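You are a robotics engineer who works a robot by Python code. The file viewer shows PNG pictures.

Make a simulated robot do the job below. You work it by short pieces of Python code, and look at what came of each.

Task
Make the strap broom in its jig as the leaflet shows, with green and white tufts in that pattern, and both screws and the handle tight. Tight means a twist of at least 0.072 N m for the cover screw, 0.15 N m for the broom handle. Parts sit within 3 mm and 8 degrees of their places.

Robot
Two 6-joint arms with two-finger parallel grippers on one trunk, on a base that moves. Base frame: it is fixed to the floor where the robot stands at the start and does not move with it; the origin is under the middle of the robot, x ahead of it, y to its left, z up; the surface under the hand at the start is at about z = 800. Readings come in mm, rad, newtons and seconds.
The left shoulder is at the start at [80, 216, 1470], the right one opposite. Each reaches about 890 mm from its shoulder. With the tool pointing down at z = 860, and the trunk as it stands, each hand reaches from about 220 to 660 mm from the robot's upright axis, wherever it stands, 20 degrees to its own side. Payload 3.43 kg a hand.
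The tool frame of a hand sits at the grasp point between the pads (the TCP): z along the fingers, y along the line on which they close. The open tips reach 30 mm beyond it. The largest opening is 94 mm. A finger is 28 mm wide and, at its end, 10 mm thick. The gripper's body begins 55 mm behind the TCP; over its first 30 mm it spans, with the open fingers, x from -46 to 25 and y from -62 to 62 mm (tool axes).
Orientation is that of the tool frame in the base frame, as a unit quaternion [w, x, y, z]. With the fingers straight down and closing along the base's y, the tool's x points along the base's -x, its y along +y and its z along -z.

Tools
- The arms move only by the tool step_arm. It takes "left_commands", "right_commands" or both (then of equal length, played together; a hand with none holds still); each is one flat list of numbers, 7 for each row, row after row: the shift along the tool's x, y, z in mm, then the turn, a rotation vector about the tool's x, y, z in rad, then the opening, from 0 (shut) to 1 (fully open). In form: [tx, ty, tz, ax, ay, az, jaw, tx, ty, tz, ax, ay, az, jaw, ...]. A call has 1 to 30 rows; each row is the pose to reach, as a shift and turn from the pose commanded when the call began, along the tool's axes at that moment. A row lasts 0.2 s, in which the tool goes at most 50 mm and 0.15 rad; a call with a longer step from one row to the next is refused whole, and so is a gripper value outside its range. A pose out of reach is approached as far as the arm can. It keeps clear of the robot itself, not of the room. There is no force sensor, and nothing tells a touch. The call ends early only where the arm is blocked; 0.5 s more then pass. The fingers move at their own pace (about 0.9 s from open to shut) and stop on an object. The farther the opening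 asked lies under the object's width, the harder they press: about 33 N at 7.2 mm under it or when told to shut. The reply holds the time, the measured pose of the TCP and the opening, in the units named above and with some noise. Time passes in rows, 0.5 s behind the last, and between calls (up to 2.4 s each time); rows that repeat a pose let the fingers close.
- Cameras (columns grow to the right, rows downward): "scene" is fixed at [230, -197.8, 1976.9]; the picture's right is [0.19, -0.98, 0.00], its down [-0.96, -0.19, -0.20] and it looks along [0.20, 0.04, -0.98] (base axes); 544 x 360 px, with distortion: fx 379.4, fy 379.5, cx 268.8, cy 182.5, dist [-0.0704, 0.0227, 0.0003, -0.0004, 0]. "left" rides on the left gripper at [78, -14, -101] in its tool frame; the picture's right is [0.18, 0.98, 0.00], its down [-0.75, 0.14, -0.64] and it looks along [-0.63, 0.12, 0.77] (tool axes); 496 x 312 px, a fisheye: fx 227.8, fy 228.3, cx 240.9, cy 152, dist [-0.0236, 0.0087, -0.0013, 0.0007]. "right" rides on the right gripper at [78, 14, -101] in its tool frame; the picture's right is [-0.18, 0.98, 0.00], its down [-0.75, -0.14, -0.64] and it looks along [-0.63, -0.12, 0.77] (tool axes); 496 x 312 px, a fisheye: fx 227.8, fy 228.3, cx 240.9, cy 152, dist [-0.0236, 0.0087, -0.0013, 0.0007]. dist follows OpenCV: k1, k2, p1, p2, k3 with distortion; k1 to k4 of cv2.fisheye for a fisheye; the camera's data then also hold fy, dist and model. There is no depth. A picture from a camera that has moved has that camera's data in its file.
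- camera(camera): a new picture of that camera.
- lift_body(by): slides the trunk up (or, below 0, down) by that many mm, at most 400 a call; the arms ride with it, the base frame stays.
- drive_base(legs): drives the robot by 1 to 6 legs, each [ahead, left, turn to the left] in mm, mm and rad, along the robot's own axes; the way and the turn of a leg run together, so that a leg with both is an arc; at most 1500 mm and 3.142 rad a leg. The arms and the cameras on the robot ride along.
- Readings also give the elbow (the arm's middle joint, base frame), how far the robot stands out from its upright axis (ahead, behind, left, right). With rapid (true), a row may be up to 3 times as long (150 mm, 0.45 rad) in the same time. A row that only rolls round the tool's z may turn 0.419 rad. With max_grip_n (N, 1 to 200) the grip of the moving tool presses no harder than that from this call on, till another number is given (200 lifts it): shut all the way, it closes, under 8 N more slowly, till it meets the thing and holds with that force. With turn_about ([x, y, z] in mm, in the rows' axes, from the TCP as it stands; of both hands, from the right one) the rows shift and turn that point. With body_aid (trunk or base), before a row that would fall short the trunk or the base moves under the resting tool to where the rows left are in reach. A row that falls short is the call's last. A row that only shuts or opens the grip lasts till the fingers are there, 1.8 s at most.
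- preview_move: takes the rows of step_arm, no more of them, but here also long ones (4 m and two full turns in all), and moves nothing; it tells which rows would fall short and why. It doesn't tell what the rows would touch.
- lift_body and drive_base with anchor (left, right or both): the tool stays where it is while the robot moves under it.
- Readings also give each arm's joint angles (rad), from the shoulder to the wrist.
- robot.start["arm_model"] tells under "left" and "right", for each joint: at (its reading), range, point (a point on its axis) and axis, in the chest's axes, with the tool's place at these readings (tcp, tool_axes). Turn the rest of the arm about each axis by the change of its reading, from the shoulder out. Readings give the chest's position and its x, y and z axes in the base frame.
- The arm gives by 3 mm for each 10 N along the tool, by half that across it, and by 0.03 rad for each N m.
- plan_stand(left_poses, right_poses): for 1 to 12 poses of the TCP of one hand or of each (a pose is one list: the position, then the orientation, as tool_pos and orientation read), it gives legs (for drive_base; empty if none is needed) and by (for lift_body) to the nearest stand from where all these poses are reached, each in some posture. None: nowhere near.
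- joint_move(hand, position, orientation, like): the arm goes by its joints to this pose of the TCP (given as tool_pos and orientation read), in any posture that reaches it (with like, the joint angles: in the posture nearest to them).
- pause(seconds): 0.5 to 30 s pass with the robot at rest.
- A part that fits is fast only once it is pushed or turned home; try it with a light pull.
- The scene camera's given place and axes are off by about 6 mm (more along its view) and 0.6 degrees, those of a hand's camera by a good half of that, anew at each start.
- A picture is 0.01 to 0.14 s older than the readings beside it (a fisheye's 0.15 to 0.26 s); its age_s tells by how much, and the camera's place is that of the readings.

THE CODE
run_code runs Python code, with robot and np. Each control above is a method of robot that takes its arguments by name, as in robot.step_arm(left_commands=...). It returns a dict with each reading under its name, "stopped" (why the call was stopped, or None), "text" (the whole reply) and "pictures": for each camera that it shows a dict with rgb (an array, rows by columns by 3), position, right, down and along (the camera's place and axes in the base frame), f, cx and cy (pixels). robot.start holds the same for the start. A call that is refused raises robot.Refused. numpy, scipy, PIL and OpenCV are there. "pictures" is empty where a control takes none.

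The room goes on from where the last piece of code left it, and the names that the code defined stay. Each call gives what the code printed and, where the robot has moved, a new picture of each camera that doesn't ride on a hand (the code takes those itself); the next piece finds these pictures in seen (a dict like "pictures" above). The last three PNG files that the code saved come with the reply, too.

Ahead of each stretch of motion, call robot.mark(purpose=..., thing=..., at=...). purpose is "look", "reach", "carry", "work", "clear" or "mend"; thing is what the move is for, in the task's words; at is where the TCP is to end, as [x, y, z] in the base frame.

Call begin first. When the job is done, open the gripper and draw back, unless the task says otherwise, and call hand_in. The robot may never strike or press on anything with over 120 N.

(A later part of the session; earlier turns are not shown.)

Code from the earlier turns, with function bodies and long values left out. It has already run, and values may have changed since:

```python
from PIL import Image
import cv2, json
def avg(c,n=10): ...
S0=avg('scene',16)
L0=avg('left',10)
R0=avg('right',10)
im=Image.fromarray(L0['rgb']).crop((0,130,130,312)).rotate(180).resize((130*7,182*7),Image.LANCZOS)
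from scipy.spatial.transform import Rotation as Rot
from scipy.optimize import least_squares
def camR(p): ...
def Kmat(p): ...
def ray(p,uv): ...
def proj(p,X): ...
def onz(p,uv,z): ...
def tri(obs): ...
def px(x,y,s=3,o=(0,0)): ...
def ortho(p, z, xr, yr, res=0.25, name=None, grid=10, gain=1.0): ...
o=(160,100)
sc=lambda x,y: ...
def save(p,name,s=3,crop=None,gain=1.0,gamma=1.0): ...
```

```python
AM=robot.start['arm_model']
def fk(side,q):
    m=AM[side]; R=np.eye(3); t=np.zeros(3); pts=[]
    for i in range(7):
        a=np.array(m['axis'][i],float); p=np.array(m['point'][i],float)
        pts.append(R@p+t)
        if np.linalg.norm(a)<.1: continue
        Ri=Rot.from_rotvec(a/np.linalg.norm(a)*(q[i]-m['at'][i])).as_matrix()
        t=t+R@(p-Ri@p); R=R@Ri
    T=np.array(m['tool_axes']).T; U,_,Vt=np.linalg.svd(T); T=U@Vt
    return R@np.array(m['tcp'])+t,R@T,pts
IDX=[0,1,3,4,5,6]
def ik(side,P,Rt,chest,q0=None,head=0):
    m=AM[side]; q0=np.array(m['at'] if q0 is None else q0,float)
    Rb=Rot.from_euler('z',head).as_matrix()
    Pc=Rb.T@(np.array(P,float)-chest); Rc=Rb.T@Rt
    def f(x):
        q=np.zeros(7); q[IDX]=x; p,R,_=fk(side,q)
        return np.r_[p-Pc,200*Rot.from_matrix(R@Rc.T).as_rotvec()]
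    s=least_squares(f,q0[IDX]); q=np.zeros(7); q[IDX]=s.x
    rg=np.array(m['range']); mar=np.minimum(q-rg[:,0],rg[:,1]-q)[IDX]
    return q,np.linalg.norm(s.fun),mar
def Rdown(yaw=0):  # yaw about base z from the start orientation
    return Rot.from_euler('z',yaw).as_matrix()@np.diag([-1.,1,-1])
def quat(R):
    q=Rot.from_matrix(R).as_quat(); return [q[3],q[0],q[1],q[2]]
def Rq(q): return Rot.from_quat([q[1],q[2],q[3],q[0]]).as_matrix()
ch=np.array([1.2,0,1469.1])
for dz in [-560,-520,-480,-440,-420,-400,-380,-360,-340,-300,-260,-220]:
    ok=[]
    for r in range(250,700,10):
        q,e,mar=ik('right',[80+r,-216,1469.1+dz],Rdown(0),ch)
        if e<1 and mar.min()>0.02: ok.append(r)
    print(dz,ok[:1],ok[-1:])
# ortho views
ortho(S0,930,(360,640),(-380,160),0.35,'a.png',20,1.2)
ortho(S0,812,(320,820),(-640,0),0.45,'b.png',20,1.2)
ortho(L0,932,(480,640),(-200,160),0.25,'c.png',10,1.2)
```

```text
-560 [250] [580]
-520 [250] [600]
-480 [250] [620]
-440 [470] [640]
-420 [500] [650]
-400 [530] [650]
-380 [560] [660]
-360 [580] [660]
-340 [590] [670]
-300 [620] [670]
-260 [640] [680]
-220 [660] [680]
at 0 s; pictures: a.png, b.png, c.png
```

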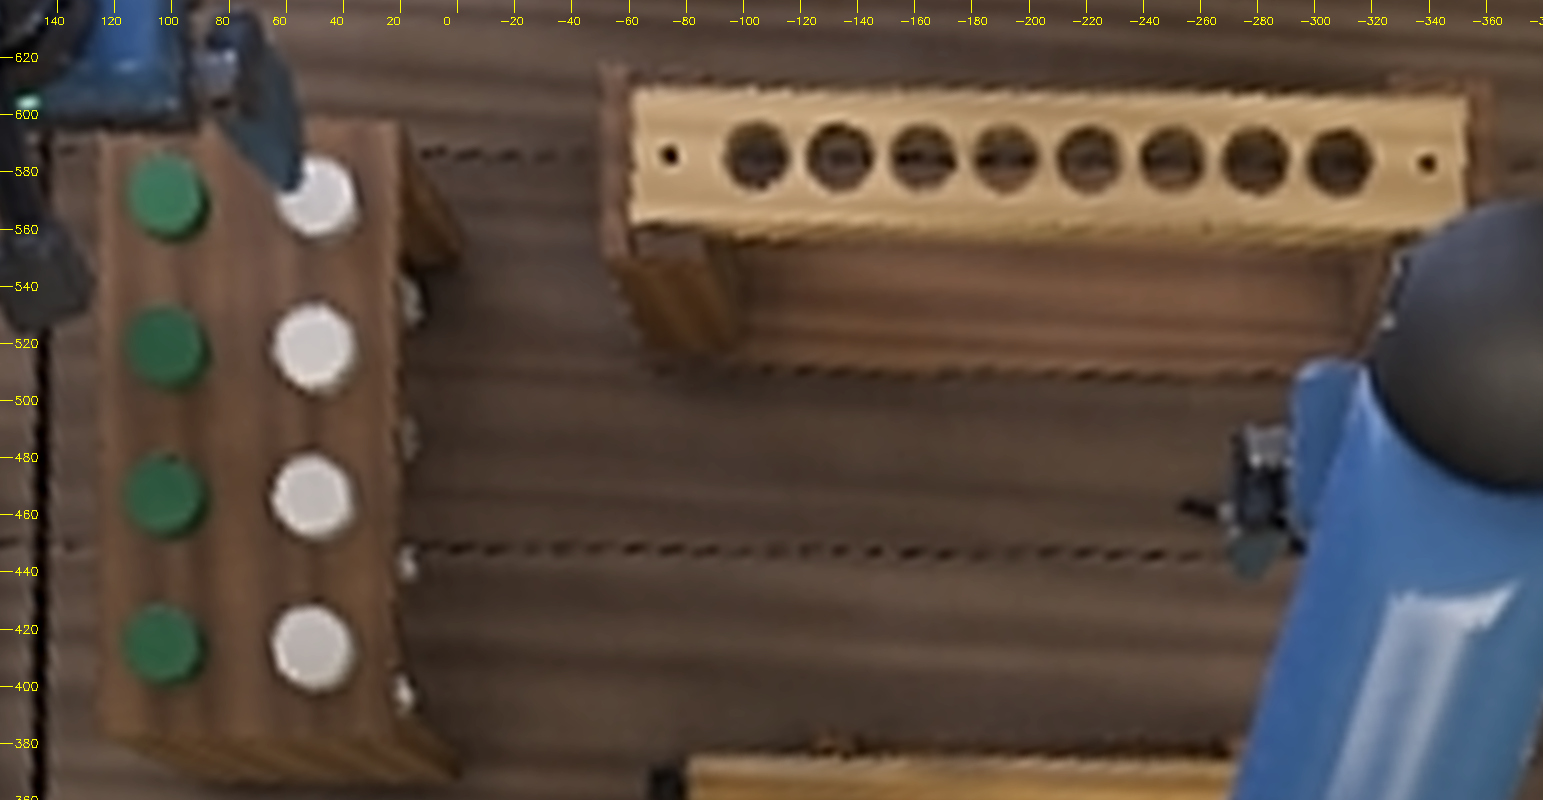

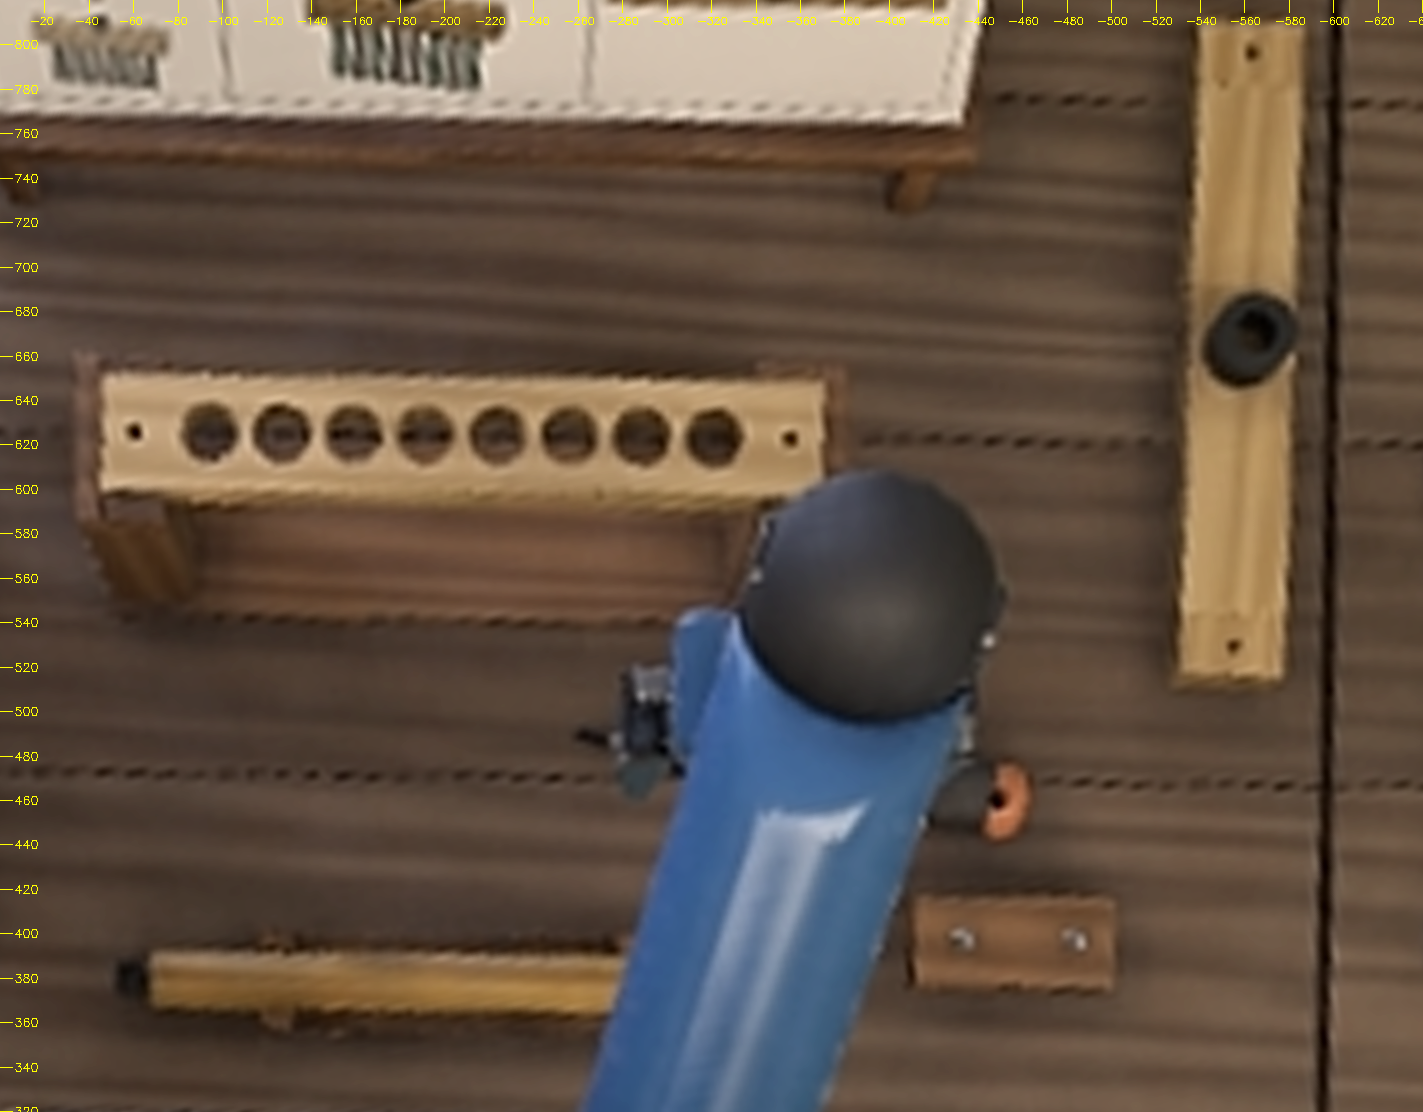

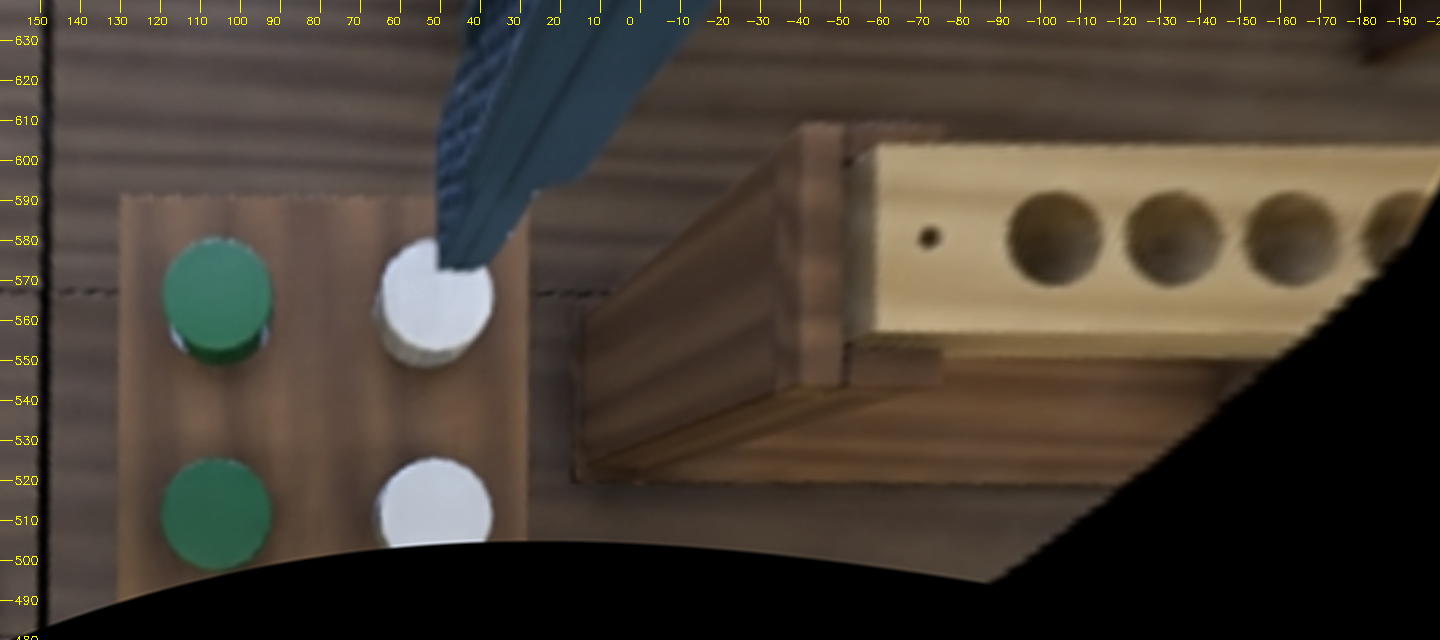

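```python
def Rtool(yaw,tilt=0):  # tilt>0: fingers lean away from the camera side
    return Rdown(yaw)@Rot.from_euler('y',-tilt).as_matrix()
print(Rtool(0,.2)[:,2],Rtool(-np.pi/2,.2)[:,2])
# tuft bottoms from R0
o=(380,20)
for (x,y),(X,Y) in zip([(548,775),(608,565),(655,325)],[(567,51),(514,51),(462,51)]):
    d=ray(R0,px(x,y,9,o))[0]; t=(Y-8-R0['position'][1])/d[1]; print('tuft bottom',R0['position']+t*d)
for nm,(x,y) in dict(headtop=(958,1160),headbase=(895,1115),rackcorner=(790,1268),rackcornerlow=(760,1225),foot=(447,872)).items():
    d=ray(R0,px(x,y,9,o))[0]; Y=51 if nm=='headtop' else (38 if nm=='headbase' else 29); t=(Y-R0['position'][1])/d[1]; print(nm,R0['position']+t*d)
# finger geometry
def intool(p,side):
    q=dict(p); s=-1 if side=='left' else 1
    return q
TL=np.array(robot.start['left_tool_pos']); RL=Rq(robot.start['left_orientation'])
for uv in [(517,252),(517,335),(950,328),(915,412),(480,250),(985,333)]:
    d=RL.T@ray(L0,px(*uv))[0]; c=RL.T@(L0['position']-TL); t=(30-c[2])/d[2]; print(uv,c+t*d)
for bx,by in [(0,-170),(0,-190),(0,-210),(-15,-200),(-15,-220)]:
  for tilt in [8,10,12]:
    ch=np.array([bx,by,1508.]); out=[]
    for P,yaw in [((410,51,959),0),((410,51,1090),0),((410,104,1090),0),((567,104,959),0),((567,104,1090),0),((581,-103,1095),-90),((581,-103,965),-90),((581,-306,1095),-90),((581,-306,965),-90)]:
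        q,e,mar=ik('left',P,Rtool(np.radians(yaw),np.radians(tilt)),ch)
        out.append('%.2f/%.2f%s'%(mar[4],q[3],'' if e<1 else 'X'))
    print(bx,by,tilt,out)
```

```text
[ 0.2   0.   -0.98] [ 0.   -0.2  -0.98]
tuft bottom [562.44  43.   809.17]
tuft bottom [511.07  43.   811.55]
tuft bottom [458.32  43.   811.98]
headtop [561.8   51.   941.33]
headbase [558.62  38.   929.93]
rackcorner [595.09  29.   927.95]
rackcornerlow [594.24  29.   916.76]
foot [593.06  29.   798.33]
(517, 252) [ 18.1  -47.28  30.  ]
(517, 335) [ -2.44 -46.64  30.  ]
(950, 328) [17.56 49.13 30.  ]
(915, 412) [-6.54 49.05 30.  ]
(480, 250) [ 17.64 -55.62  30.  ]
(985, 333) [18.36 58.05 30.  ]
0 -170 8 ['0.40/1.89', '-0.02/2.22', '-0.02/2.20', '0.49/1.35', '0.11/1.68', '0.08/1.46', '0.46/1.11', '0.32/1.00', '0.92/0.22X']
0 -170 10 ['0.44/1.91', '0.01/2.24', '0.01/2.22', '0.52/1.38', '0.13/1.71', '0.08/1.47', '0.47/1.11', '0.33/1.03', '0.91/0.25']
0 -170 12 ['0.49/1.92', '0.05/2.25', '0.05/2.24', '0.55/1.40', '0.16/1.73', '0.09/1.47', '0.47/1.12', '0.34/1.05', '0.86/0.39']
0 -190 8 ['0.40/1.89', '-0.02/2.22', '-0.03/2.19', '0.50/1.34', '0.11/1.67', '0.06/1.48', '0.45/1.13', '0.28/1.07', '0.77/0.50']
0 -190 10 ['0.44/1.90', '0.01/2.24', '0.01/2.21', '0.53/1.36', '0.14/1.69', '0.07/1.48', '0.45/1.14', '0.29/1.10', '0.76/0.55']
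0 -190 12 ['0.48/1.92', '0.05/2.25', '0.05/2.23', '0.56/1.39', '0.17/1.72', '0.08/1.49', '0.46/1.14', '0.30/1.12', '0.76/0.59']
0 -210 8 ['0.40/1.88', '-0.02/2.21', '-0.03/2.18', '0.50/1.32', '0.11/1.65', '0.05/1.50', '0.43/1.15', '0.25/1.14', '0.70/0.64']
0 -210 10 ['0.44/1.90', '0.01/2.23', '0.01/2.19', '0.53/1.35', '0.14/1.68', '0.06/1.50', '0.44/1.15', '0.26/1.16', '0.70/0.67']
0 -210 12 ['0.48/1.91', '0.05/2.25', '0.05/2.21', '0.56/1.37', '0.17/1.70', '0.06/1.50', '0.44/1.15', '0.27/1.18', '0.70/0.70']
-15 -200 8 ['0.40/1.85', '-0.02/2.17', '-0.02/2.14', '0.52/1.26', '0.13/1.60', '0.08/1.42', '0.47/1.06', '0.30/1.02', '0.91/0.22']
-15 -200 10 ['0.44/1.86', '0.02/2.19', '0.01/2.16', '0.55/1.29', '0.16/1.63', '0.09/1.42', '0.48/1.06', '0.31/1.04', '0.84/0.38']
-15 -200 12 ['0.48/1.88', '0.05/2.21', '0.05/2.18', '0.58/1.32', '0.19/1.65', '0.10/1.43', '0.48/1.06', '0.32/1.06', '0.82/0.44']
-15 -220 8 ['0.40/1.84', '-0.02/2.16', '-0.02/2.12', '0.53/1.24', '0.14/1.58', '0.07/1.43', '0.46/1.08', '0.27/1.09', '0.75/0.53']
-15 -220 10 ['0.44/1.85', '0.02/2.18', '0.01/2.14', '0.55/1.27', '0.16/1.61', '0.08/1.44', '0.46/1.08', '0.28/1.10', '0.74/0.57']
-15 -220 12 ['0.48/1.87', '0.05/2.20', '0.05/2.16', '0.58/1.30', '0.19/1.64', '0.08/1.44', '0.47/1.08', '0.29/1.12', '0.74/0.60']
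at 0 s; pictures: none, as the robot has not moved
```

```python
CAMT={}
for side,s in [('left',-1),('right',1)]:
    pos=np.array([78,14*s,-101.])
    CAMT[side]=[pos,None]
# nominal camera rotation in the tool from the start readings
def toolpose(side,r): return np.array(r[side+'_tool_pos']),Rq(r[side+'_orientation'])
def planeview(p,O,U,V,ur,vr,res,name=None,grid=10,gamma=.7):
    us=np.arange(ur[0],ur[1],res); vs=np.arange(vr[0],vr[1],res)
    UU,VV=np.meshgrid(us,vs); X=O+UU.reshape(-1,1)*U+VV.reshape(-1,1)*V
    uv=proj(p,X).astype(np.float32)
    im=cv2.remap(p['rgb'],uv[:,0].reshape(UU.shape),uv[:,1].reshape(UU.shape),cv2.INTER_CUBIC)
    im=((im/255.)**gamma*255).astype(np.uint8)
    for u in np.arange(np.ceil(ur[0]/grid)*grid,ur[1],grid):
        c=int(round((u-ur[0])/res)); cv2.line(im,(c,0),(c,10),(255,255,0),1); cv2.putText(im,'%d'%u,(c-10,22),0,.35,(255,255,0),1)
    for v in np.arange(np.ceil(vr[0]/grid)*grid,vr[1],grid):
        c=int(round((v-vr[0])/res)); cv2.line(im,(0,c),(10,c),(255,255,0),1); cv2.putText(im,'%d'%v,(12,c+4),0,.35,(255,255,0),1)
    if name: Image.fromarray(im).save(name)
    return im
ims=[]
for side,p in [('left',L0),('right',R0)]:
    T,R=toolpose(side,robot.start)
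    print(side,R.T@(p['position']-T),(R.T@camR(p)).round(4).tolist())
    for y in (-47,47):
        ims.append(planeview(p,T+R[:,1]*y,R[:,0],R[:,2],(-35,35),(-50,45),0.17,gamma=.55))
Image.fromarray(np.hstack(ims)).save('a.png')
save(S0,'b.png',14,(160,75,225,145),gamma=.7)
ps=np.array([robot.camera(camera='left')['pictures']['left']['position'] for i in range(10)]); print(ps.std(0))
print(robot.camera(camera='left').keys())
```

```text
left [  78.53  -14.64 -100.77] [[0.185, -0.7534, -0.631], [0.9827, 0.1406, 0.1203], [-0.0019, -0.6423, 0.7664]]
right [  77.73   12.54 -101.4 ] [[-0.1823, -0.7545, -0.6304], [0.9832, -0.1395, -0.1174], [0.0006, -0.6413, 0.7673]]
[0. 0. 0.]
dict_keys(['stopped', 'text', 'taken', 'pictures'])
at 0 s; pictures: a.png, b.png
```

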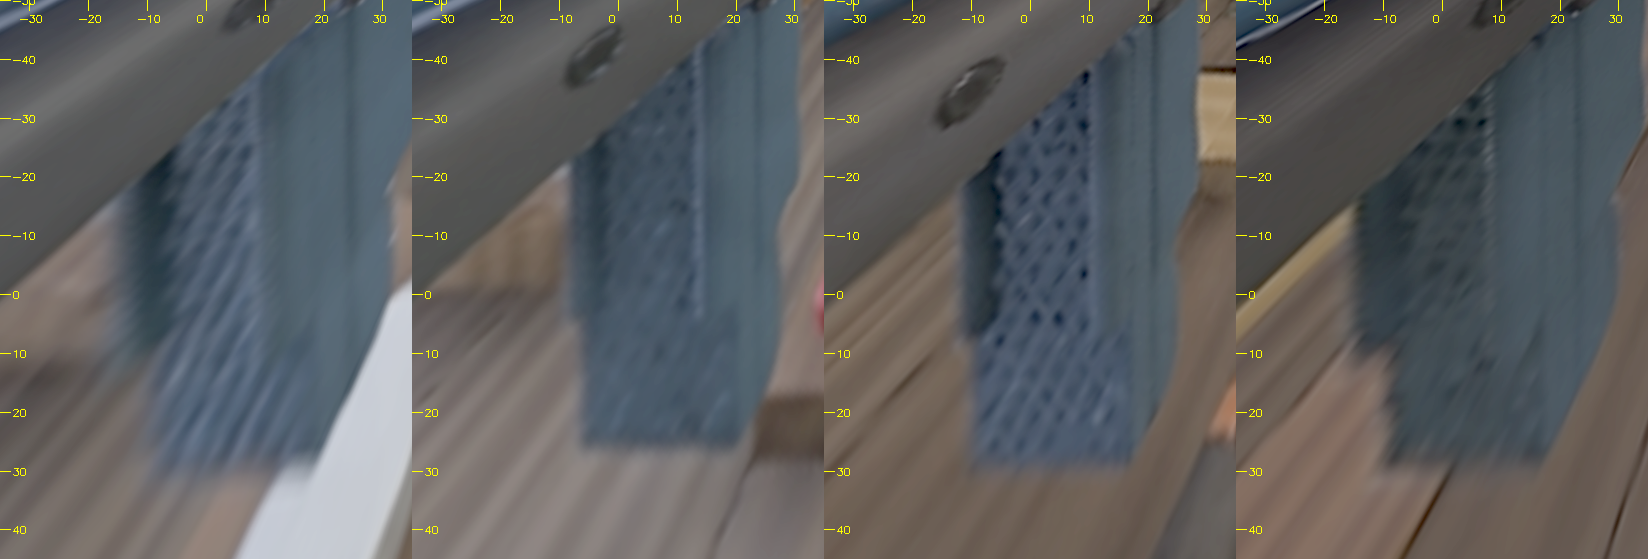

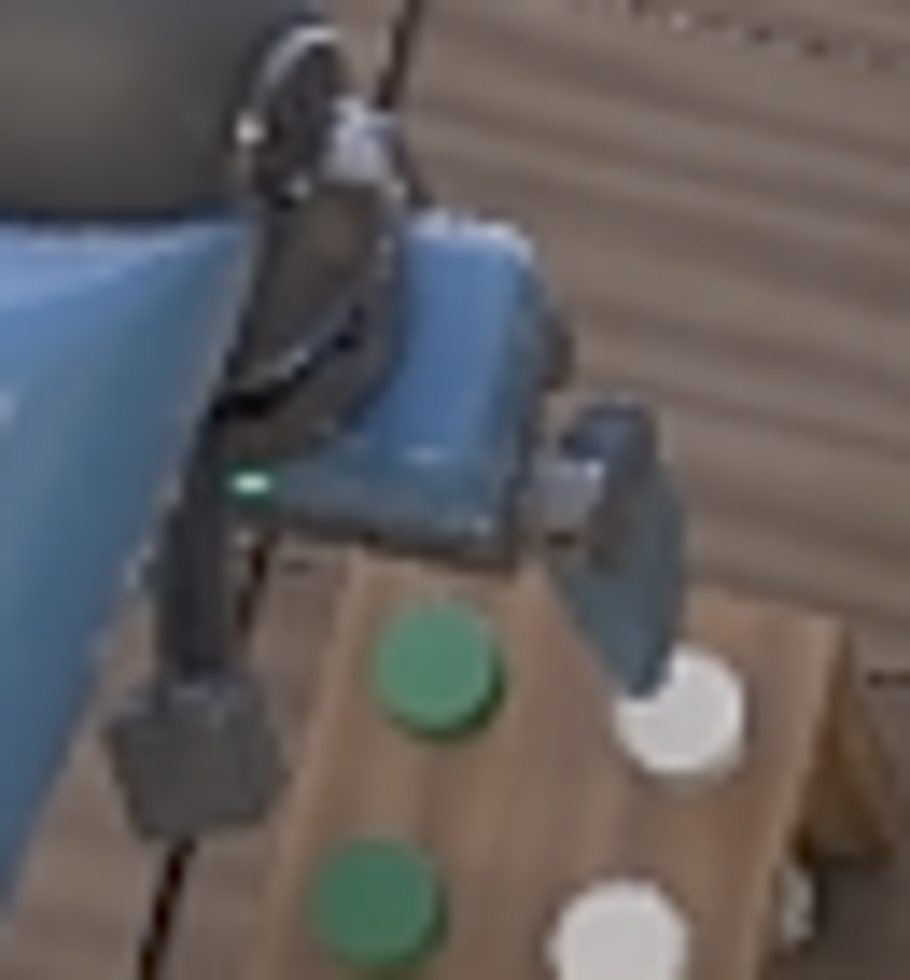

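```python
for z in (150,300):
    print(z,onz(S0,[px(560,732),px(700,740),px(810,785),px(475,830)],z))
print('table edge',onz(S0,[px(300,580),px(465,616),px(700,668),px(1210,772)],798))
print('leaflet',onz(S0,[px(715,256),px(1113,332)],850))
save(S0,'a.png',5,(120,190,440,330),gamma=.7)
from scipy.spatial.transform import Slerp
CMD={}; JAW={'left':1.0,'right':1.0}; LAST={'r':robot.start}
for s in ('left','right'):
    m=AM[s]; T=np.array(m['tool_axes']).T; U,_,Vt=np.linalg.svd(T)
    CMD[s]=[np.array(m['tcp'])+np.array([0,0,1469.1]),U@Vt]
def show(r):
    LAST['r']=r
    for s in ('left','right'):
        T,R=toolpose(s,r); e=T-CMD[s][0]; er=Rot.from_matrix(R@CMD[s][1].T).as_rotvec()
        print(s,T,'w',r[s+'_width'],'err',e,(er*1000).round(0),'q',r[s+'_joint angles'])
    print('t',r['clock'],'stopped',r['stopped'],'base',r['robot x, y, heading'],'chest',r['chest position'])
def interp(p0,R0_,j0,wps):
    # wps: list of (pos,R,jaw,n rows)
    out=[]
    for p,R,j,n in wps:
        p=np.array(p,float); rv=Rot.from_matrix(R0_.T@R).as_rotvec()
        if n is None or n==0: n=int(max(1,np.ceil(np.linalg.norm(p-p0)/45),np.ceil(np.linalg.norm(rv)/.14)))
        for k in range(1,n+1):
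            f=k/n; out.append((p0+(p-p0)*f,R0_@Rot.from_rotvec(rv*f).as_matrix(),j))
        p0,R0_,j0=p,R,j
    return out
def rows(side,poses):
    p0,R0_=CMD[side]; out=[]; prev=np.zeros(3)
    for p,R,j in poses:
        rv=Rot.from_matrix(R0_.T@R).as_rotvec(); a=np.linalg.norm(rv)
        if a>1e-6:
            alt=rv*(1-2*np.pi/a)
            if np.linalg.norm(alt-prev)<np.linalg.norm(rv-prev): rv=alt
        prev=rv
        out+=list(R0_.T@(p-p0))+list(rv)+[float(j)]
    return [float(v) for v in out]
def play(left=None,right=None,preview=False,quiet=False,**kw):
    d={k:list(v) for k,v in (('left',left),('right',right)) if v}
    n=max(len(v) for v in d.values())
    for k in d: d[k]+= [d[k][-1]]*(n-len(d[k]))
    if preview:
        r=robot.preview_move(**{k+'_commands':rows(k,v[:30]) for k,v in d.items()}); print(r['text']); return r
    for i in range(0,n,30):
        r=robot.step_arm(**{k+'_commands':rows(k,v[i:i+30]) for k,v in d.items()},**kw)
        for k,v in d.items():
            p,R,j=v[min(i+30,n)-1]; CMD[k]=[np.array(p,float),R]; JAW[k]=j
        if r['stopped']: print('STOPPED',r['text']); break
    LAST['r']=r
    if not quiet: show(r)
    return r
def path(side,wps): return interp(CMD[side][0],CMD[side][1],JAW[side],wps)
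def resync(r,sides=('left','right')):
    for s in sides: CMD[s]=list(toolpose(s,r))
VIEWS={}
def snap(name,c,n=4):
    p=avg(c,n); p['side']=c; p['read']=LAST['r']
    if c!='scene': p['cmd']=[CMD[c][0].copy(),CMD[c][1].copy()]
    VIEWS[name]=p; return p
for nm,p,c in (('S0',S0,'scene'),('L0',L0,'left'),('R0',R0,'right')):
    p['side']=c; p['read']=robot.start; VIEWS[nm]=p
    if c!='scene': p['cmd']=[CMD[c][0].copy(),CMD[c][1].copy()]
```

```text
150 [[ 225.87  203.09  150.  ]
 [ 257.29  -18.69  150.  ]
 [ 222.14 -203.52  150.  ]
 [  50.23  300.    150.  ]]
300 [[ 226.2   170.17  300.  ]
 [ 255.05  -33.4   300.  ]
 [ 222.79 -203.05  300.  ]
 [  64.99  259.13  300.  ]]
table edge [[ 327.62  371.92  798.  ]
 [ 324.91  187.47  798.  ]
 [ 319.79  -66.76  798.  ]
 [ 315.   -602.77  798.  ]]
leaflet [[ 749.6     5.08  850.  ]
 [ 746.84 -426.38  850.  ]]
at 0 s; pictures: a.png
```

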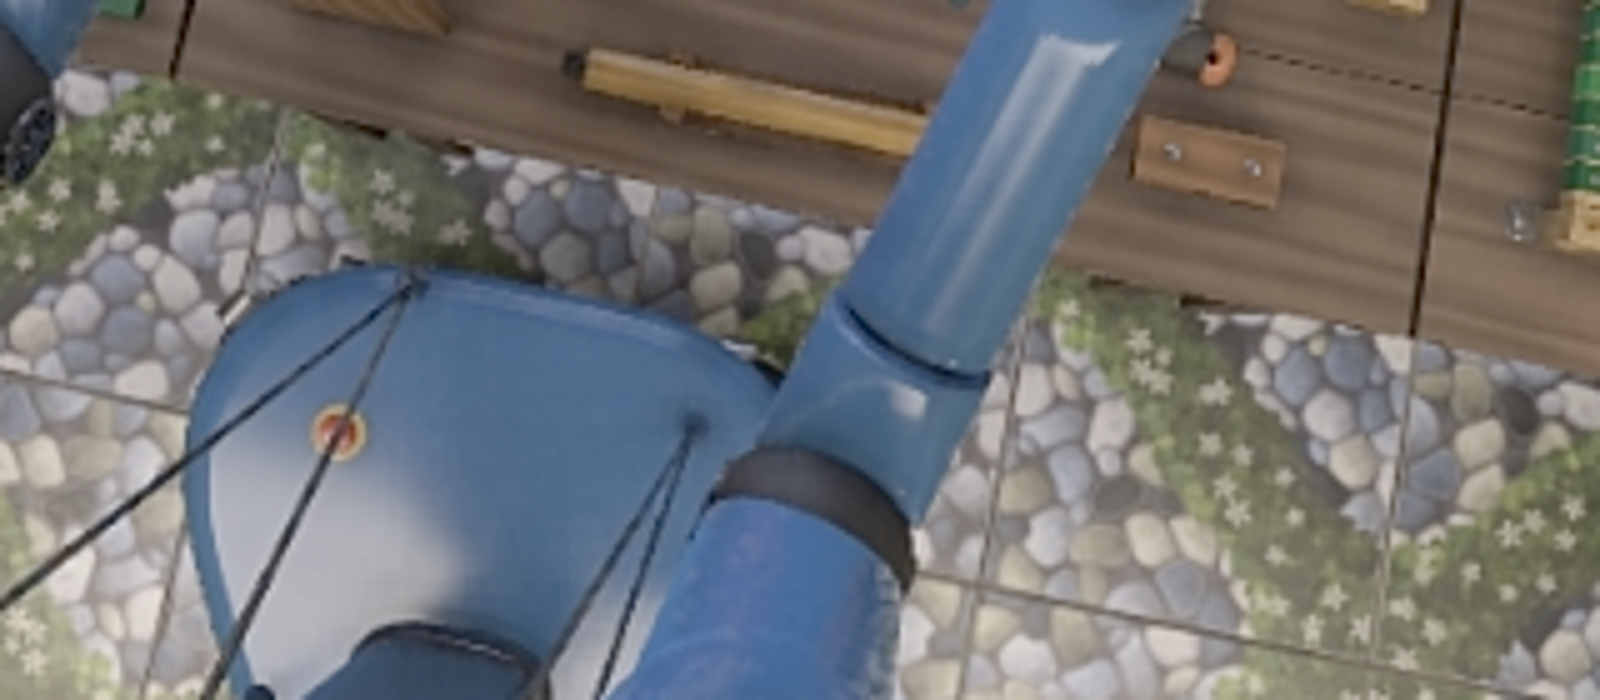

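```python
robot.mark(purpose='reach',thing='green tuft',at=[573,107,1038])
r=robot.lift_body(by=38)
for s in CMD: CMD[s][0]=CMD[s][0]+[0,0,38]
show(r); snap('L1','left'); snap('R1','right')
r=robot.drive_base(legs=[[-3,-205,0]],anchor='left')
CMD['right'][0]=CMD['right'][0]+[-3,-205,0]
show(r); print(r['text'])
snap('L2','left'); snap('R2','right'); snap('S2','scene',8)
save(VIEWS['L2'],'a.png',3,gamma=.7); save(VIEWS['R2'],'b.png',3,gamma=.7); save(VIEWS['S2'],'c.png',5,(140,70,460,260),gamma=.7)
```

```text
left [ 573.2  107.8 1036.5] w 93.8 err [ 0.2  0.4 -1.5] [-2.  0. -0.] q [-0.216, 0.443, 0.0, 1.4, 0.0, -1.843, 0.218]
right [ 444.5 -322.8 1038.3] w 94.0 err [ 0.5 -0.4  0.5] [ 0.  2. -2.] q [0.284, 0.105, 0.0, 1.885, 0.0, -1.99, -0.284]
t 1.1 stopped None base [-0.0, -2.6, -0.001] chest [0.9, 1.3, 1503.6]
left [ 573.5  103.5 1037.5] w 93.8 err [ 0.5 -3.9 -0.5] [0. 2. 6.] q [0.192, 0.447, 0.0, 1.393, 0.0, -1.841, -0.19]
right [ 443.8 -531.2 1037.7] w 94.0 err [ 2.8 -3.8 -0.1] [ 0. -2.  6.] q [0.284, 0.103, 0.0, 1.885, 0.0, -1.988, -0.284]
t 5.7 stopped None base [-4.3, -208.7, 0.004] chest [-2.3, -209.2, 1504.7]
clock: 5.7
left_tool_pos: [573.5, 103.5, 1037.5]
left_orientation: [-0.001, -0.004, 1.0, 0.0]
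left_width: 93.8
left_joint angles: [0.192, 0.447, 0.0, 1.393, 0.0, -1.841, -0.19]
left_elbow: [262.7, 42.6, 1195.1]
right_tool_pos: [443.8, -531.2, 1037.7]
right_orientation: [0.001, -0.003, 1.0, 0.0]
right_width: 94.0
right_joint angles: [0.284, 0.103, 0.0, 1.885, 0.0, -1.988, -0.284]
right_elbow: [150.7, -447.8, 1150.8]
trunk travel left (down, up): [-836.0, 4.0]
robot x, y, heading: [-4.3, -208.7, 0.004]
stands out: [623.0, 335.0, 374.0, 385.0]
chest position: [-2.3, -209.2, 1504.7]
chest axes: [[1.0, 0.0046, -0.0003], [-0.0046, 1.0, 0.0003], [0.0003, -0.0003, 1.0]]
at 6 s; pictures: scene, a.png, b.png, c.png
```

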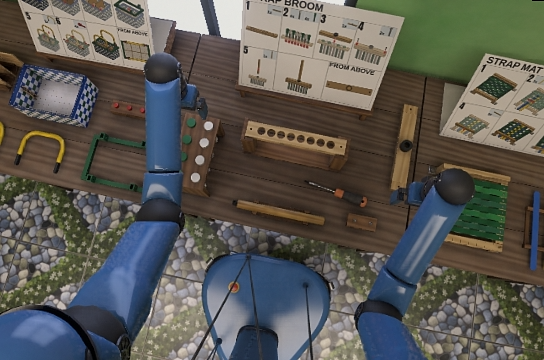

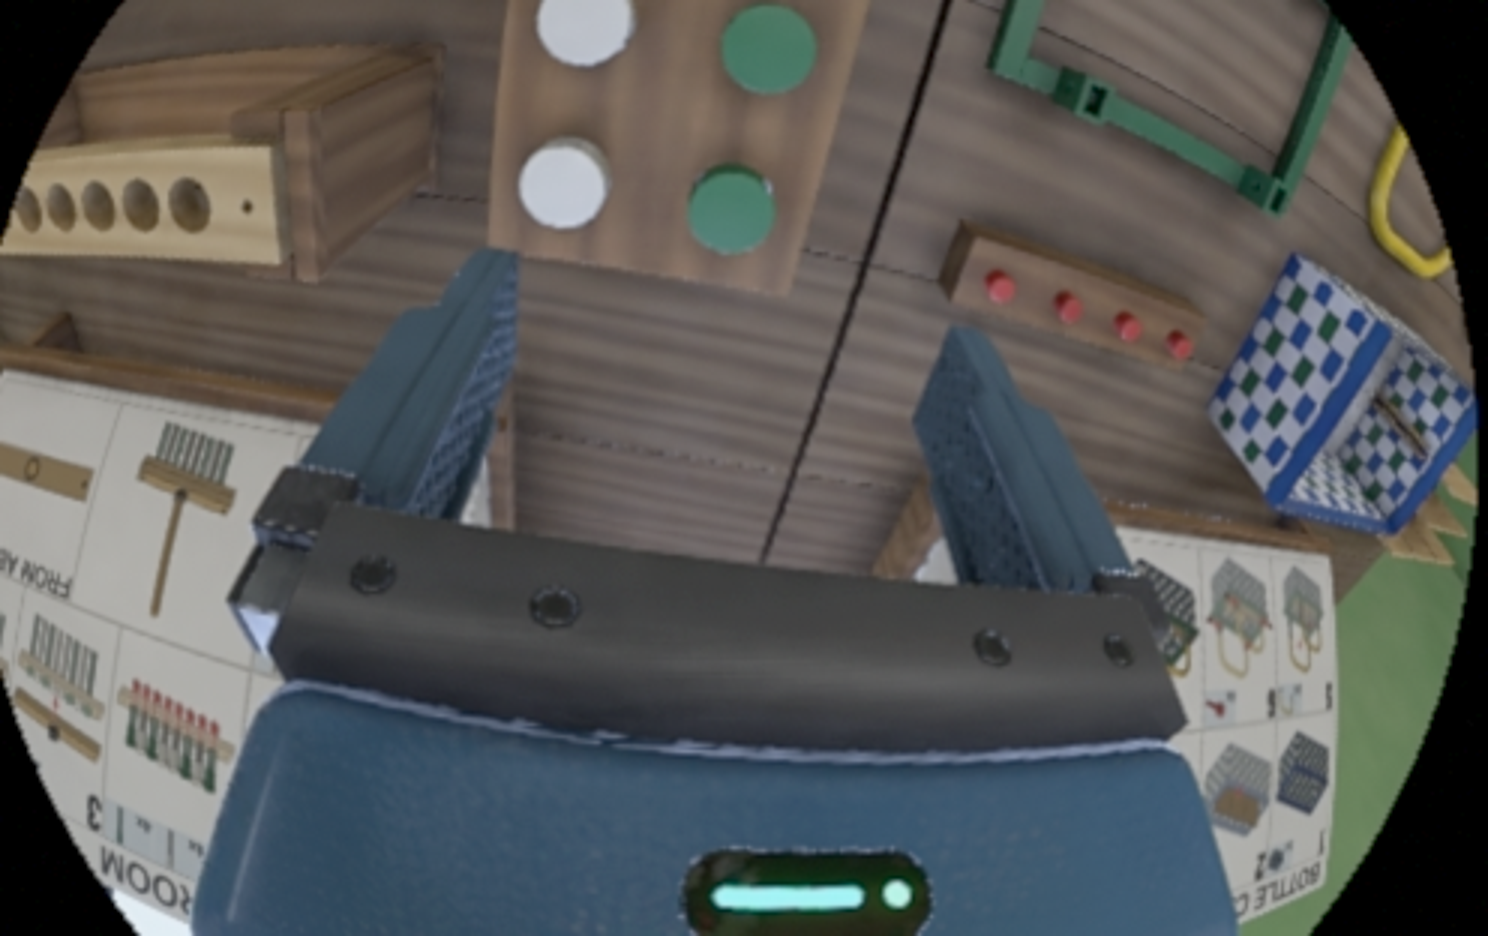

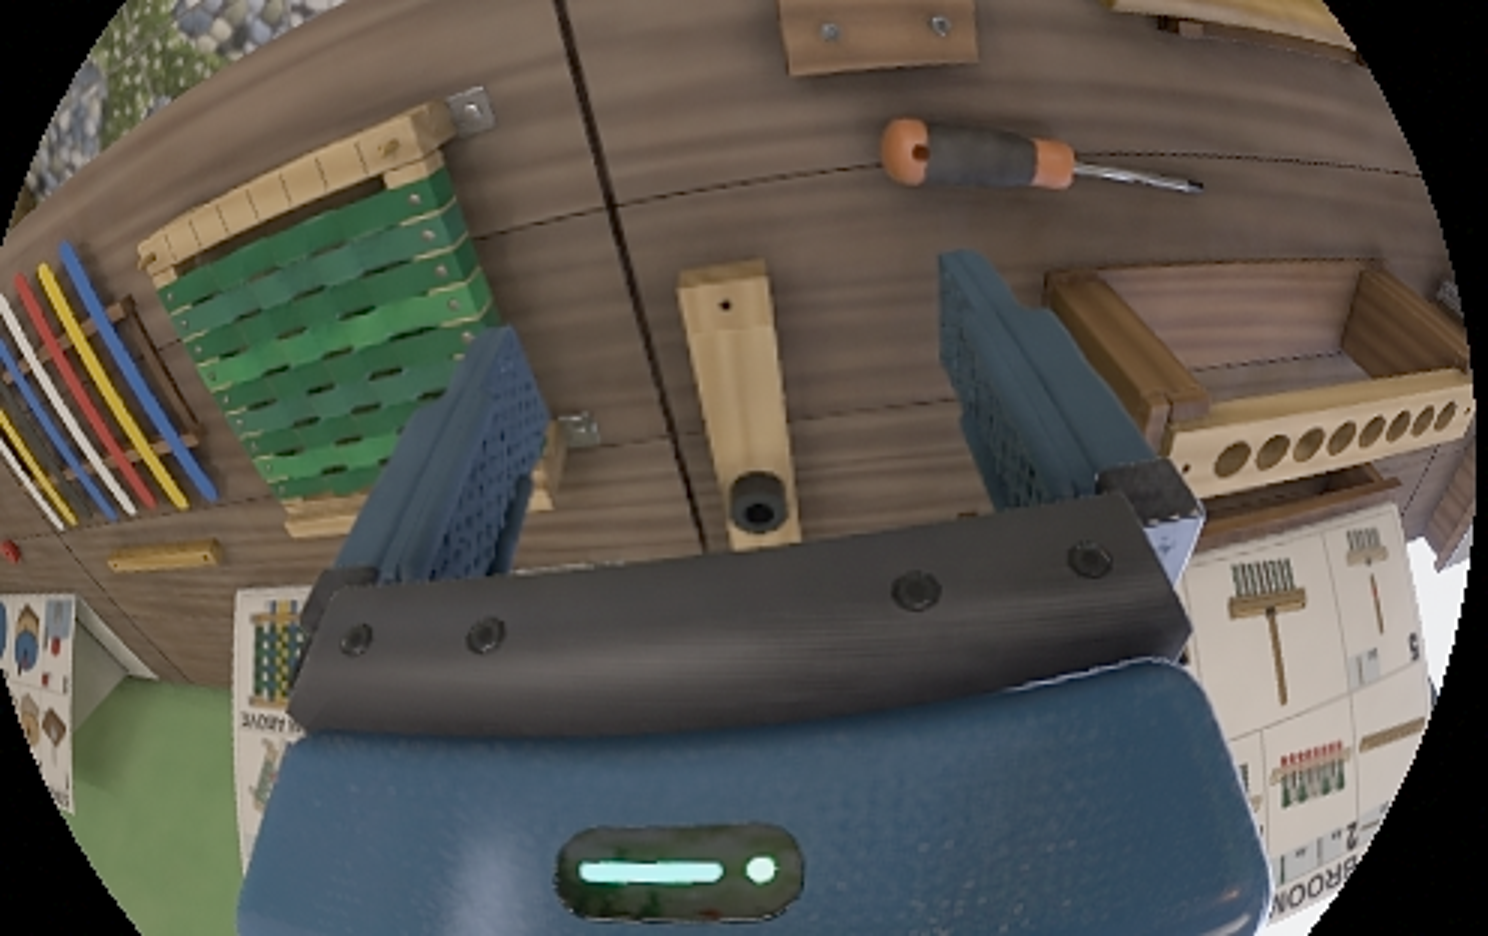

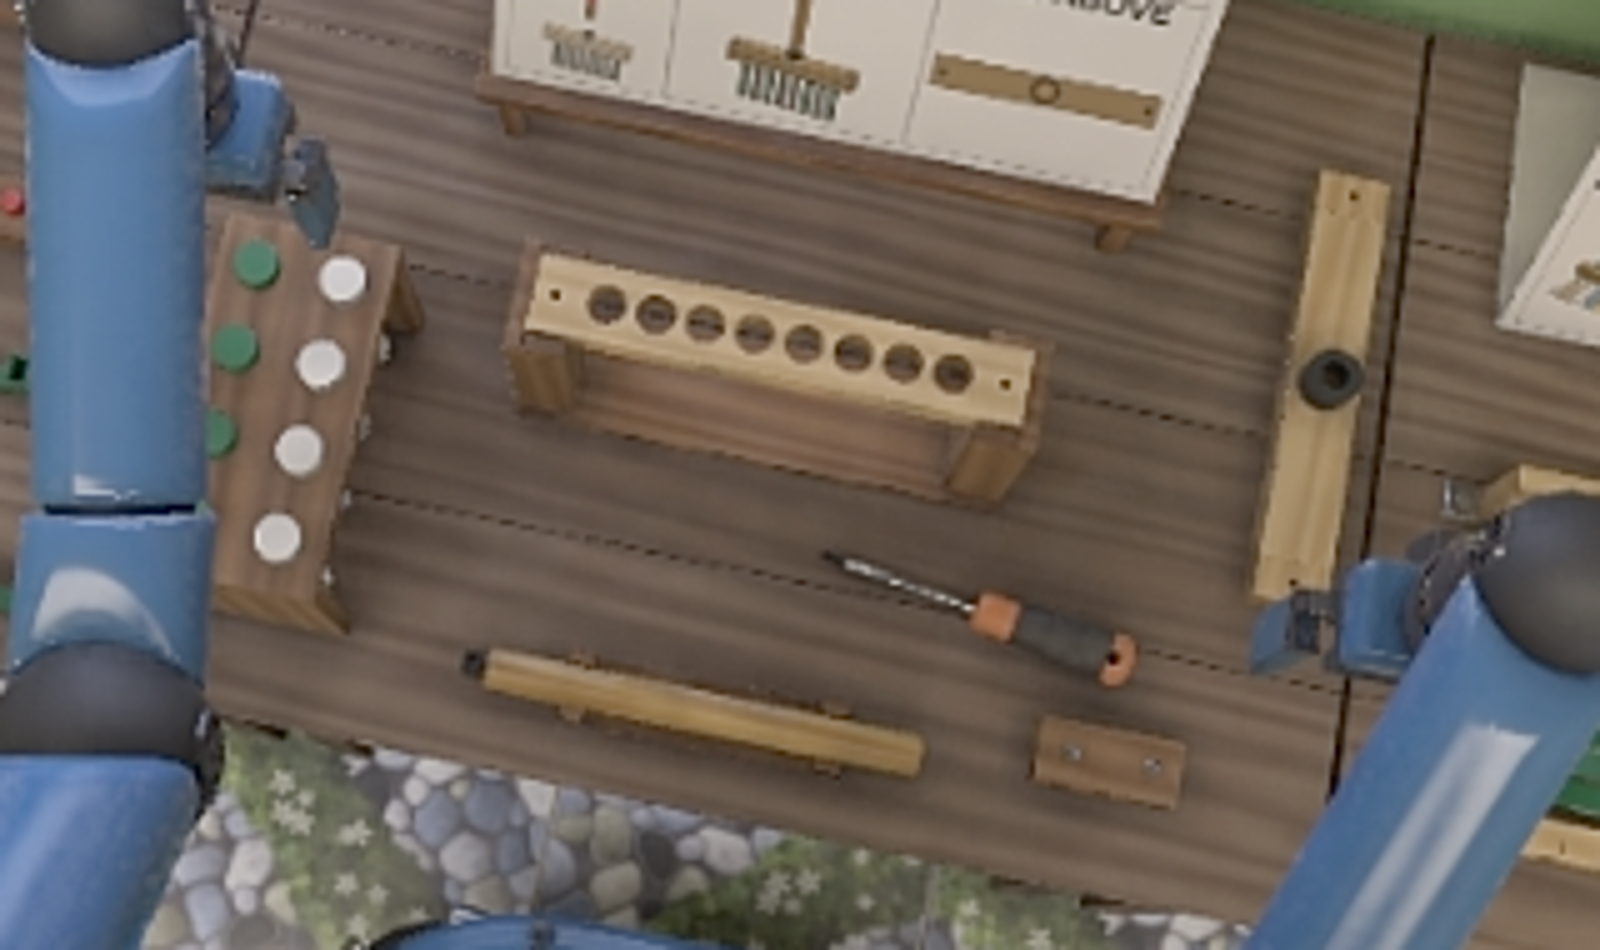

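```python
from scipy.ndimage import map_coordinates, gaussian_filter1d
CMD['left']=[np.array([573.4,103.7,1037.7]),Rdown(0.0058)]
CMD['right']=[np.array([444.0,-531.2,1037.7]),Rdown(0.005)]
def nomcam(side):
    s=-1 if side=='left' else 1
    r=np.array([-s*0.1845,0.9828,0]); a=np.array([-0.6306,-s*0.1184,0.7670]); a/=np.linalg.norm(a); r-=a*(r@a); r/=np.linalg.norm(r)
    return np.array([78,14.*s,-101]),np.array([r,np.cross(a,r),a]).T
def viewtool(p):
    s=p['side']; c,Rc=nomcam(s); R1=camR(p)@Rc.T; T1=p['position']-R1@c
    T2,R2=toolpose(s,p['read'])
    return (T1+T2)/2,R1@Rot.from_rotvec(Rot.from_matrix(R1.T@R2).as_rotvec()/2).as_matrix(),R2.T@(T1-T2),Rot.from_matrix(R2.T@R1).as_rotvec()
for k,p in VIEWS.items():
    if p['side']!='scene': print(k,viewtool(p)[2],viewtool(p)[3]*1000)
MOUNT={'left':np.zeros(6),'right':np.zeros(6),'scene':np.zeros(6)}; VERR={}
def cal(name,mount=None,verr=None):
    p=VIEWS[name]; s=p['side']; m=MOUNT[s] if mount is None else mount; q=dict(p)
    if s=='scene':
        R=camR(p)@Rot.from_rotvec(m[3:]).as_matrix(); C=p['position']+m[:3]
    else:
        if 'TR' not in p: p['TR']=viewtool(p)[:2]
        T,Rt=p['TR']; v=VERR.get(name,np.zeros(6)) if verr is None else verr
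        T=T+v[:3]; Rt=Rot.from_rotvec(v[3:]).as_matrix()@Rt
        c,Rc=nomcam(s); C=T+Rt@(c+m[:3]); R=Rt@Rc@Rot.from_rotvec(m[3:]).as_matrix(); q['T']=T; q['Rt']=Rt
    q['position']=C; q['right'],q['down'],q['along']=R.T
    return q
def samp(p,X):
    uv=proj(p,X); a=p['f32'] if 'f32' in p else p['rgb'].astype(np.float32)
    v=np.stack([map_coordinates(a[:,:,c],[uv[:,1],uv[:,0]],order=1,mode='nearest') for c in range(3)],1)
    ok=(uv[:,0]>1)&(uv[:,0]<a.shape[1]-2)&(uv[:,1]>1)&(uv[:,1]<a.shape[0]-2)
    return v,ok
def fitcircle(p,C,r,pol=0,w=4.,arc=None,it=4,fixr=False,U=np.array([1.,0,0]),V=np.array([0,1.,0])):
    C=np.array(C,float); r0=r
    for k in range(it):
        th=np.linspace(0,2*np.pi,72,endpoint=False)
        if arc is not None: th=np.radians(np.linspace(arc[0],arc[1],60))
        rs=np.arange(max(r-w,0),r+w,0.1); D=np.cos(th)[:,None]*U+np.sin(th)[:,None]*V
        X=C+D[:,None,:]*rs[None,:,None]; v,ok=samp(p,X.reshape(-1,3)); v=v.reshape(len(th),len(rs),3); ok=ok.reshape(len(th),-1).all(1)
        mmpp=np.linalg.norm(C-p['position'])/p['f']
        g=gaussian_filter1d(v,mmpp*5,axis=1,order=1,mode='nearest')
        g=np.linalg.norm(g,axis=2) if pol==0 else g.mean(2)*pol
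        i=g.argmax(1); ok&=(i>0)&(i<len(rs)-1)
        if ok.sum()<12: return None
        e=rs[i][ok]; xy=np.c_[np.cos(th[ok]),np.sin(th[ok])]*e[:,None]
        s=least_squares(lambda x:np.r_[np.linalg.norm(xy-x[:2],axis=1)-x[2],(x[2]-r0)*(30 if fixr else 0)],[0,0,r],loss='cauchy',f_scale=0.3*max(mmpp,.5))
        C=C+s.x[0]*U+s.x[1]*V; r=s.x[2]; w=max(w*.7,1.5*mmpp,1.2)
    return C,r,np.median(np.abs(s.fun)),ok.mean()
PT={}; KIND={}; OBS={}
for i in range(4):
    PT['G%d'%i]=np.array([567-52.5*i,104,940.]); PT['W%d'%i]=np.array([567-52.5*i,51.5,940.]); KIND['G%d'%i]=(13,0); KIND['W%d'%i]=(13,-1)
for i in range(8): PT['H%d'%i]=np.array([581.3,-103-29.*i,934.]); KIND['H%d'%i]=(11.5,1)
PT['SL']=np.array([581.3,-72.4,934.]); PT['SR']=np.array([581.3,-337,934.]); KIND['SL']=KIND['SR']=(2.5,1)
def detect(vn,names,w=4.,verbose=True,off=(0,0,0),arc=None):
    p=cal(vn)
    for n in names:
        r,pol=KIND[n]; f=fitcircle(p,PT[n]+off,r,pol,w if r>5 else min(w,3),arc=arc)
        if f is None: print(vn,n,'none'); continue
        OBS[(vn,n)]=(proj(p,f[0])[0],0.25 if p['side']!='scene' else 0.2)
        if verbose: print(vn,n,f[0],'d',(f[0]-PT[n])[:2],'r %.2f res %.2f cov %.2f'%f[1:])
HS=['H%d'%i for i in range(8)]
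detect('S0',['G0','G1','G2','G3','W1','W2','W3'],6,off=(2,-2,0)); detect('S2',['W0']+HS+['SL','SR'],5,off=(2,-2,0))
detect('L0',['G0','G1','W1','SL','H0','H1','H2'])
for v in ('L1','L2'): detect(v,['G0','G1','W0','W1','SL','H0','H1','H2','H3'])
for v in ('R0','R1'): detect(v,['SL','H0'])
detect('R2',['SR']+HS[::-1])
```

```text
L0 [ 0.48 -0.4   0.16] [-2.   -0.52 -0.53]
R0 [-0.25 -1.34 -0.36] [ 0.52  0.58 -2.22]
L1 [-1.32  0.25 -0.4 ] [-2.04 -1.29  1.42]
R1 [-2.46  0.82  1.56] [-0.64 -1.33 -3.88]
L2 [0.24 0.81 0.27] [ 1.86 -1.4   1.68]
R2 [0.24 0.51 1.27] [1.23 1.87 3.05]
S0 G0 [569.39  99.11 940.  ] d [ 2.39 -4.89] r 12.84 res 0.34 cov 1.00
S0 G1 [517.05 100.27 940.  ] d [ 2.55 -3.73] r 12.91 res 0.31 cov 1.00
S0 G2 [465.26 100.78 940.  ] d [ 3.26 -3.22] r 12.67 res 0.16 cov 1.00
S0 G3 [413.47 101.23 940.  ] d [ 3.97 -2.77] r 12.95 res 0.43 cov 1.00
S0 W1 [516.27  47.93 940.  ] d [ 1.77 -3.57] r 13.54 res 0.24 cov 1.00
S0 W2 [464.17  48.66 940.  ] d [ 2.17 -2.84] r 13.29 res 0.29 cov 1.00
S0 W3 [411.86  48.65 940.  ] d [ 2.36 -2.85] r 13.54 res 0.37 cov 1.00
S2 W0 [568.39  47.47 940.  ] d [ 1.39 -4.03] r 13.15 res 0.22 cov 1.00
S2 H0 [ 584.4  -104.92  934.  ] d [ 3.1  -1.92] r 11.62 res 0.28 cov 1.00
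S2 H1 [ 583.81 -134.01  934.  ] d [ 2.51 -2.01] r 11.90 res 0.24 cov 1.00
S2 H2 [ 583.78 -162.79  934.  ] d [ 2.48 -1.79] r 11.48 res 0.24 cov 1.00
S2 H3 [ 583.18 -192.    934.  ] d [ 1.88 -2.  ] r 11.56 res 0.26 cov 1.00
S2 H4 [ 582.75 -221.02  934.  ] d [ 1.45 -2.02] r 11.53 res 0.25 cov 1.00
S2 H5 [ 582.83 -250.04  934.  ] d [ 1.53 -2.04] r 11.47 res 0.26 cov 1.00
S2 H6 [ 582.42 -279.15  934.  ] d [ 1.12 -2.15] r 11.74 res 0.24 cov 1.00
S2 H7 [ 581.88 -308.31  934.  ] d [ 0.58 -2.31] r 11.72 res 0.26 cov 1.00
S2 SL [584.36 -74.47 934.  ] d [ 3.06 -2.07] r 3.12 res 0.12 cov 1.00
S2 SR [ 581.47 -338.85  934.  ] d [ 0.17 -1.85] r 3.01 res 0.18 cov 1.00
L0 G0 [563.58 105.34 940.  ] d [-3.42  1.34] r 13.21 res 0.16 cov 1.00
L0 G1 [511.24 105.68 940.  ] d [-3.26  1.68] r 13.09 res 0.08 cov 0.89
L0 W1 [510.91  53.28 940.  ] d [-3.59  1.78] r 13.30 res 0.08 cov 0.64
L0 SL [579.94 -70.34 934.  ] d [-1.36  2.06] r 2.36 res 0.08 cov 1.00
L0 H0 [ 579.77 -101.46  934.  ] d [-1.53  1.54] r 11.76 res 0.11 cov 1.00
L0 H1 [ 579.73 -130.83  934.  ] d [-1.57  1.17] r 11.78 res 0.17 cov 1.00
L0 H2 [ 579.53 -160.33  934.  ] d [-1.77  0.67] r 11.77 res 0.13 cov 1.00
L1 G0 [565.05 106.1  940.  ] d [-1.95  2.1 ] r 13.10 res 0.20 cov 1.00
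L1 G1 [513.08 106.4  940.  ] d [-1.42  2.4 ] r 13.07 res 0.13 cov 0.89
L1 W0 [564.68  53.87 940.  ] d [-2.32  2.37] r 13.23 res 0.10 cov 1.00
L1 W1 [512.6   54.26 940.  ] d [-1.9   2.76] r 13.27 res 0.08 cov 0.62
L1 SL [581.11 -68.94 934.  ] d [-0.19  3.46] r 2.36 res 0.09 cov 1.00
L1 H0 [580.91 -99.56 934.  ] d [-0.39  3.44] r 11.72 res 0.07 cov 1.00
L1 H1 [ 580.72 -128.73  934.  ] d [-0.58  3.27] r 11.67 res 0.14 cov 1.00
L1 H2 [ 580.66 -158.23  934.  ] d [-0.64  2.77] r 11.68 res 0.11 cov 1.00
L1 H3 [ 580.56 -187.3   934.  ] d [-0.74  2.7 ] r 11.53 res 0.16 cov 1.00
L2 G0 [564.03 104.79 940.  ] d [-2.97  0.79] r 13.16 res 0.18 cov 1.00
L2 G1 [511.77 105.1  940.  ] d [-2.73  1.1 ] r 13.17 res 0.10 cov 0.89
L2 W0 [563.73  52.53 940.  ] d [-3.27  1.03] r 13.25 res 0.10 cov 1.00
L2 W1 [511.55  52.88 940.  ] d [-2.95  1.38] r 13.25 res 0.07 cov 0.62
L2 SL [580.38 -70.4  934.  ] d [-0.92  2.  ] r 2.33 res 0.10 cov 1.00
L2 H0 [ 580.22 -101.35  934.  ] d [-1.08  1.65] r 11.72 res 0.12 cov 1.00
L2 H1 [ 580.03 -130.7   934.  ] d [-1.27  1.3 ] r 11.70 res 0.14 cov 1.00
L2 H2 [ 579.87 -160.04  934.  ] d [-1.43  0.96] r 11.66 res 0.19 cov 1.00
L2 H3 [ 579.77 -189.21  934.  ] d [-1.53  0.79] r 11.56 res 0.14 cov 1.00
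R0 SL [581.76 -69.26 934.  ] d [0.46 3.14] r 2.55 res 0.26 cov 1.00
R0 H0 [ 581.17 -100.05  934.  ] d [-0.13  2.95] r 11.81 res 0.24 cov 1.00
R1 SL [576.4 -73.8 934. ] d [-4.9 -1.4] r 8.26 res 0.25 cov 0.68
R1 H0 [583.75 -98.02 934.  ] d [2.45 4.98] r 11.68 res 0.21 cov 1.00
R2 SR [ 581.2  -336.13  934.  ] d [-0.1   0.87] r 5.01 res 0.43 cov 0.79
R2 H7 [ 580.24 -302.68  934.  ] d [-1.06  3.32] r 11.66 res 0.22 cov 1.00
R2 H6 [ 580.69 -273.52  934.  ] d [-0.61  3.48] r 11.85 res 0.32 cov 1.00
R2 H5 [ 580.73 -244.59  934.  ] d [-0.57  3.41] r 11.82 res 0.15 cov 1.00
R2 H4 [ 581.03 -215.26  934.  ] d [-0.27  3.74] r 11.84 res 0.31 cov 1.00
R2 H3 [ 581.12 -185.77  934.  ] d [-0.18  4.23] r 11.61 res 0.27 cov 1.00
R2 H2 [ 581.53 -156.94  934.  ] d [0.23 4.06] r 11.69 res 0.31 cov 1.00
R2 H1 [ 581.94 -127.46  934.  ] d [0.64 4.54] r 11.79 res 0.43 cov 1.00
R2 H0 [582.42 -98.3  934.  ] d [1.12 4.7 ] r 11.77 res 0.32 cov 1.00
at 6 s; pictures: none, as the robot has not moved
```

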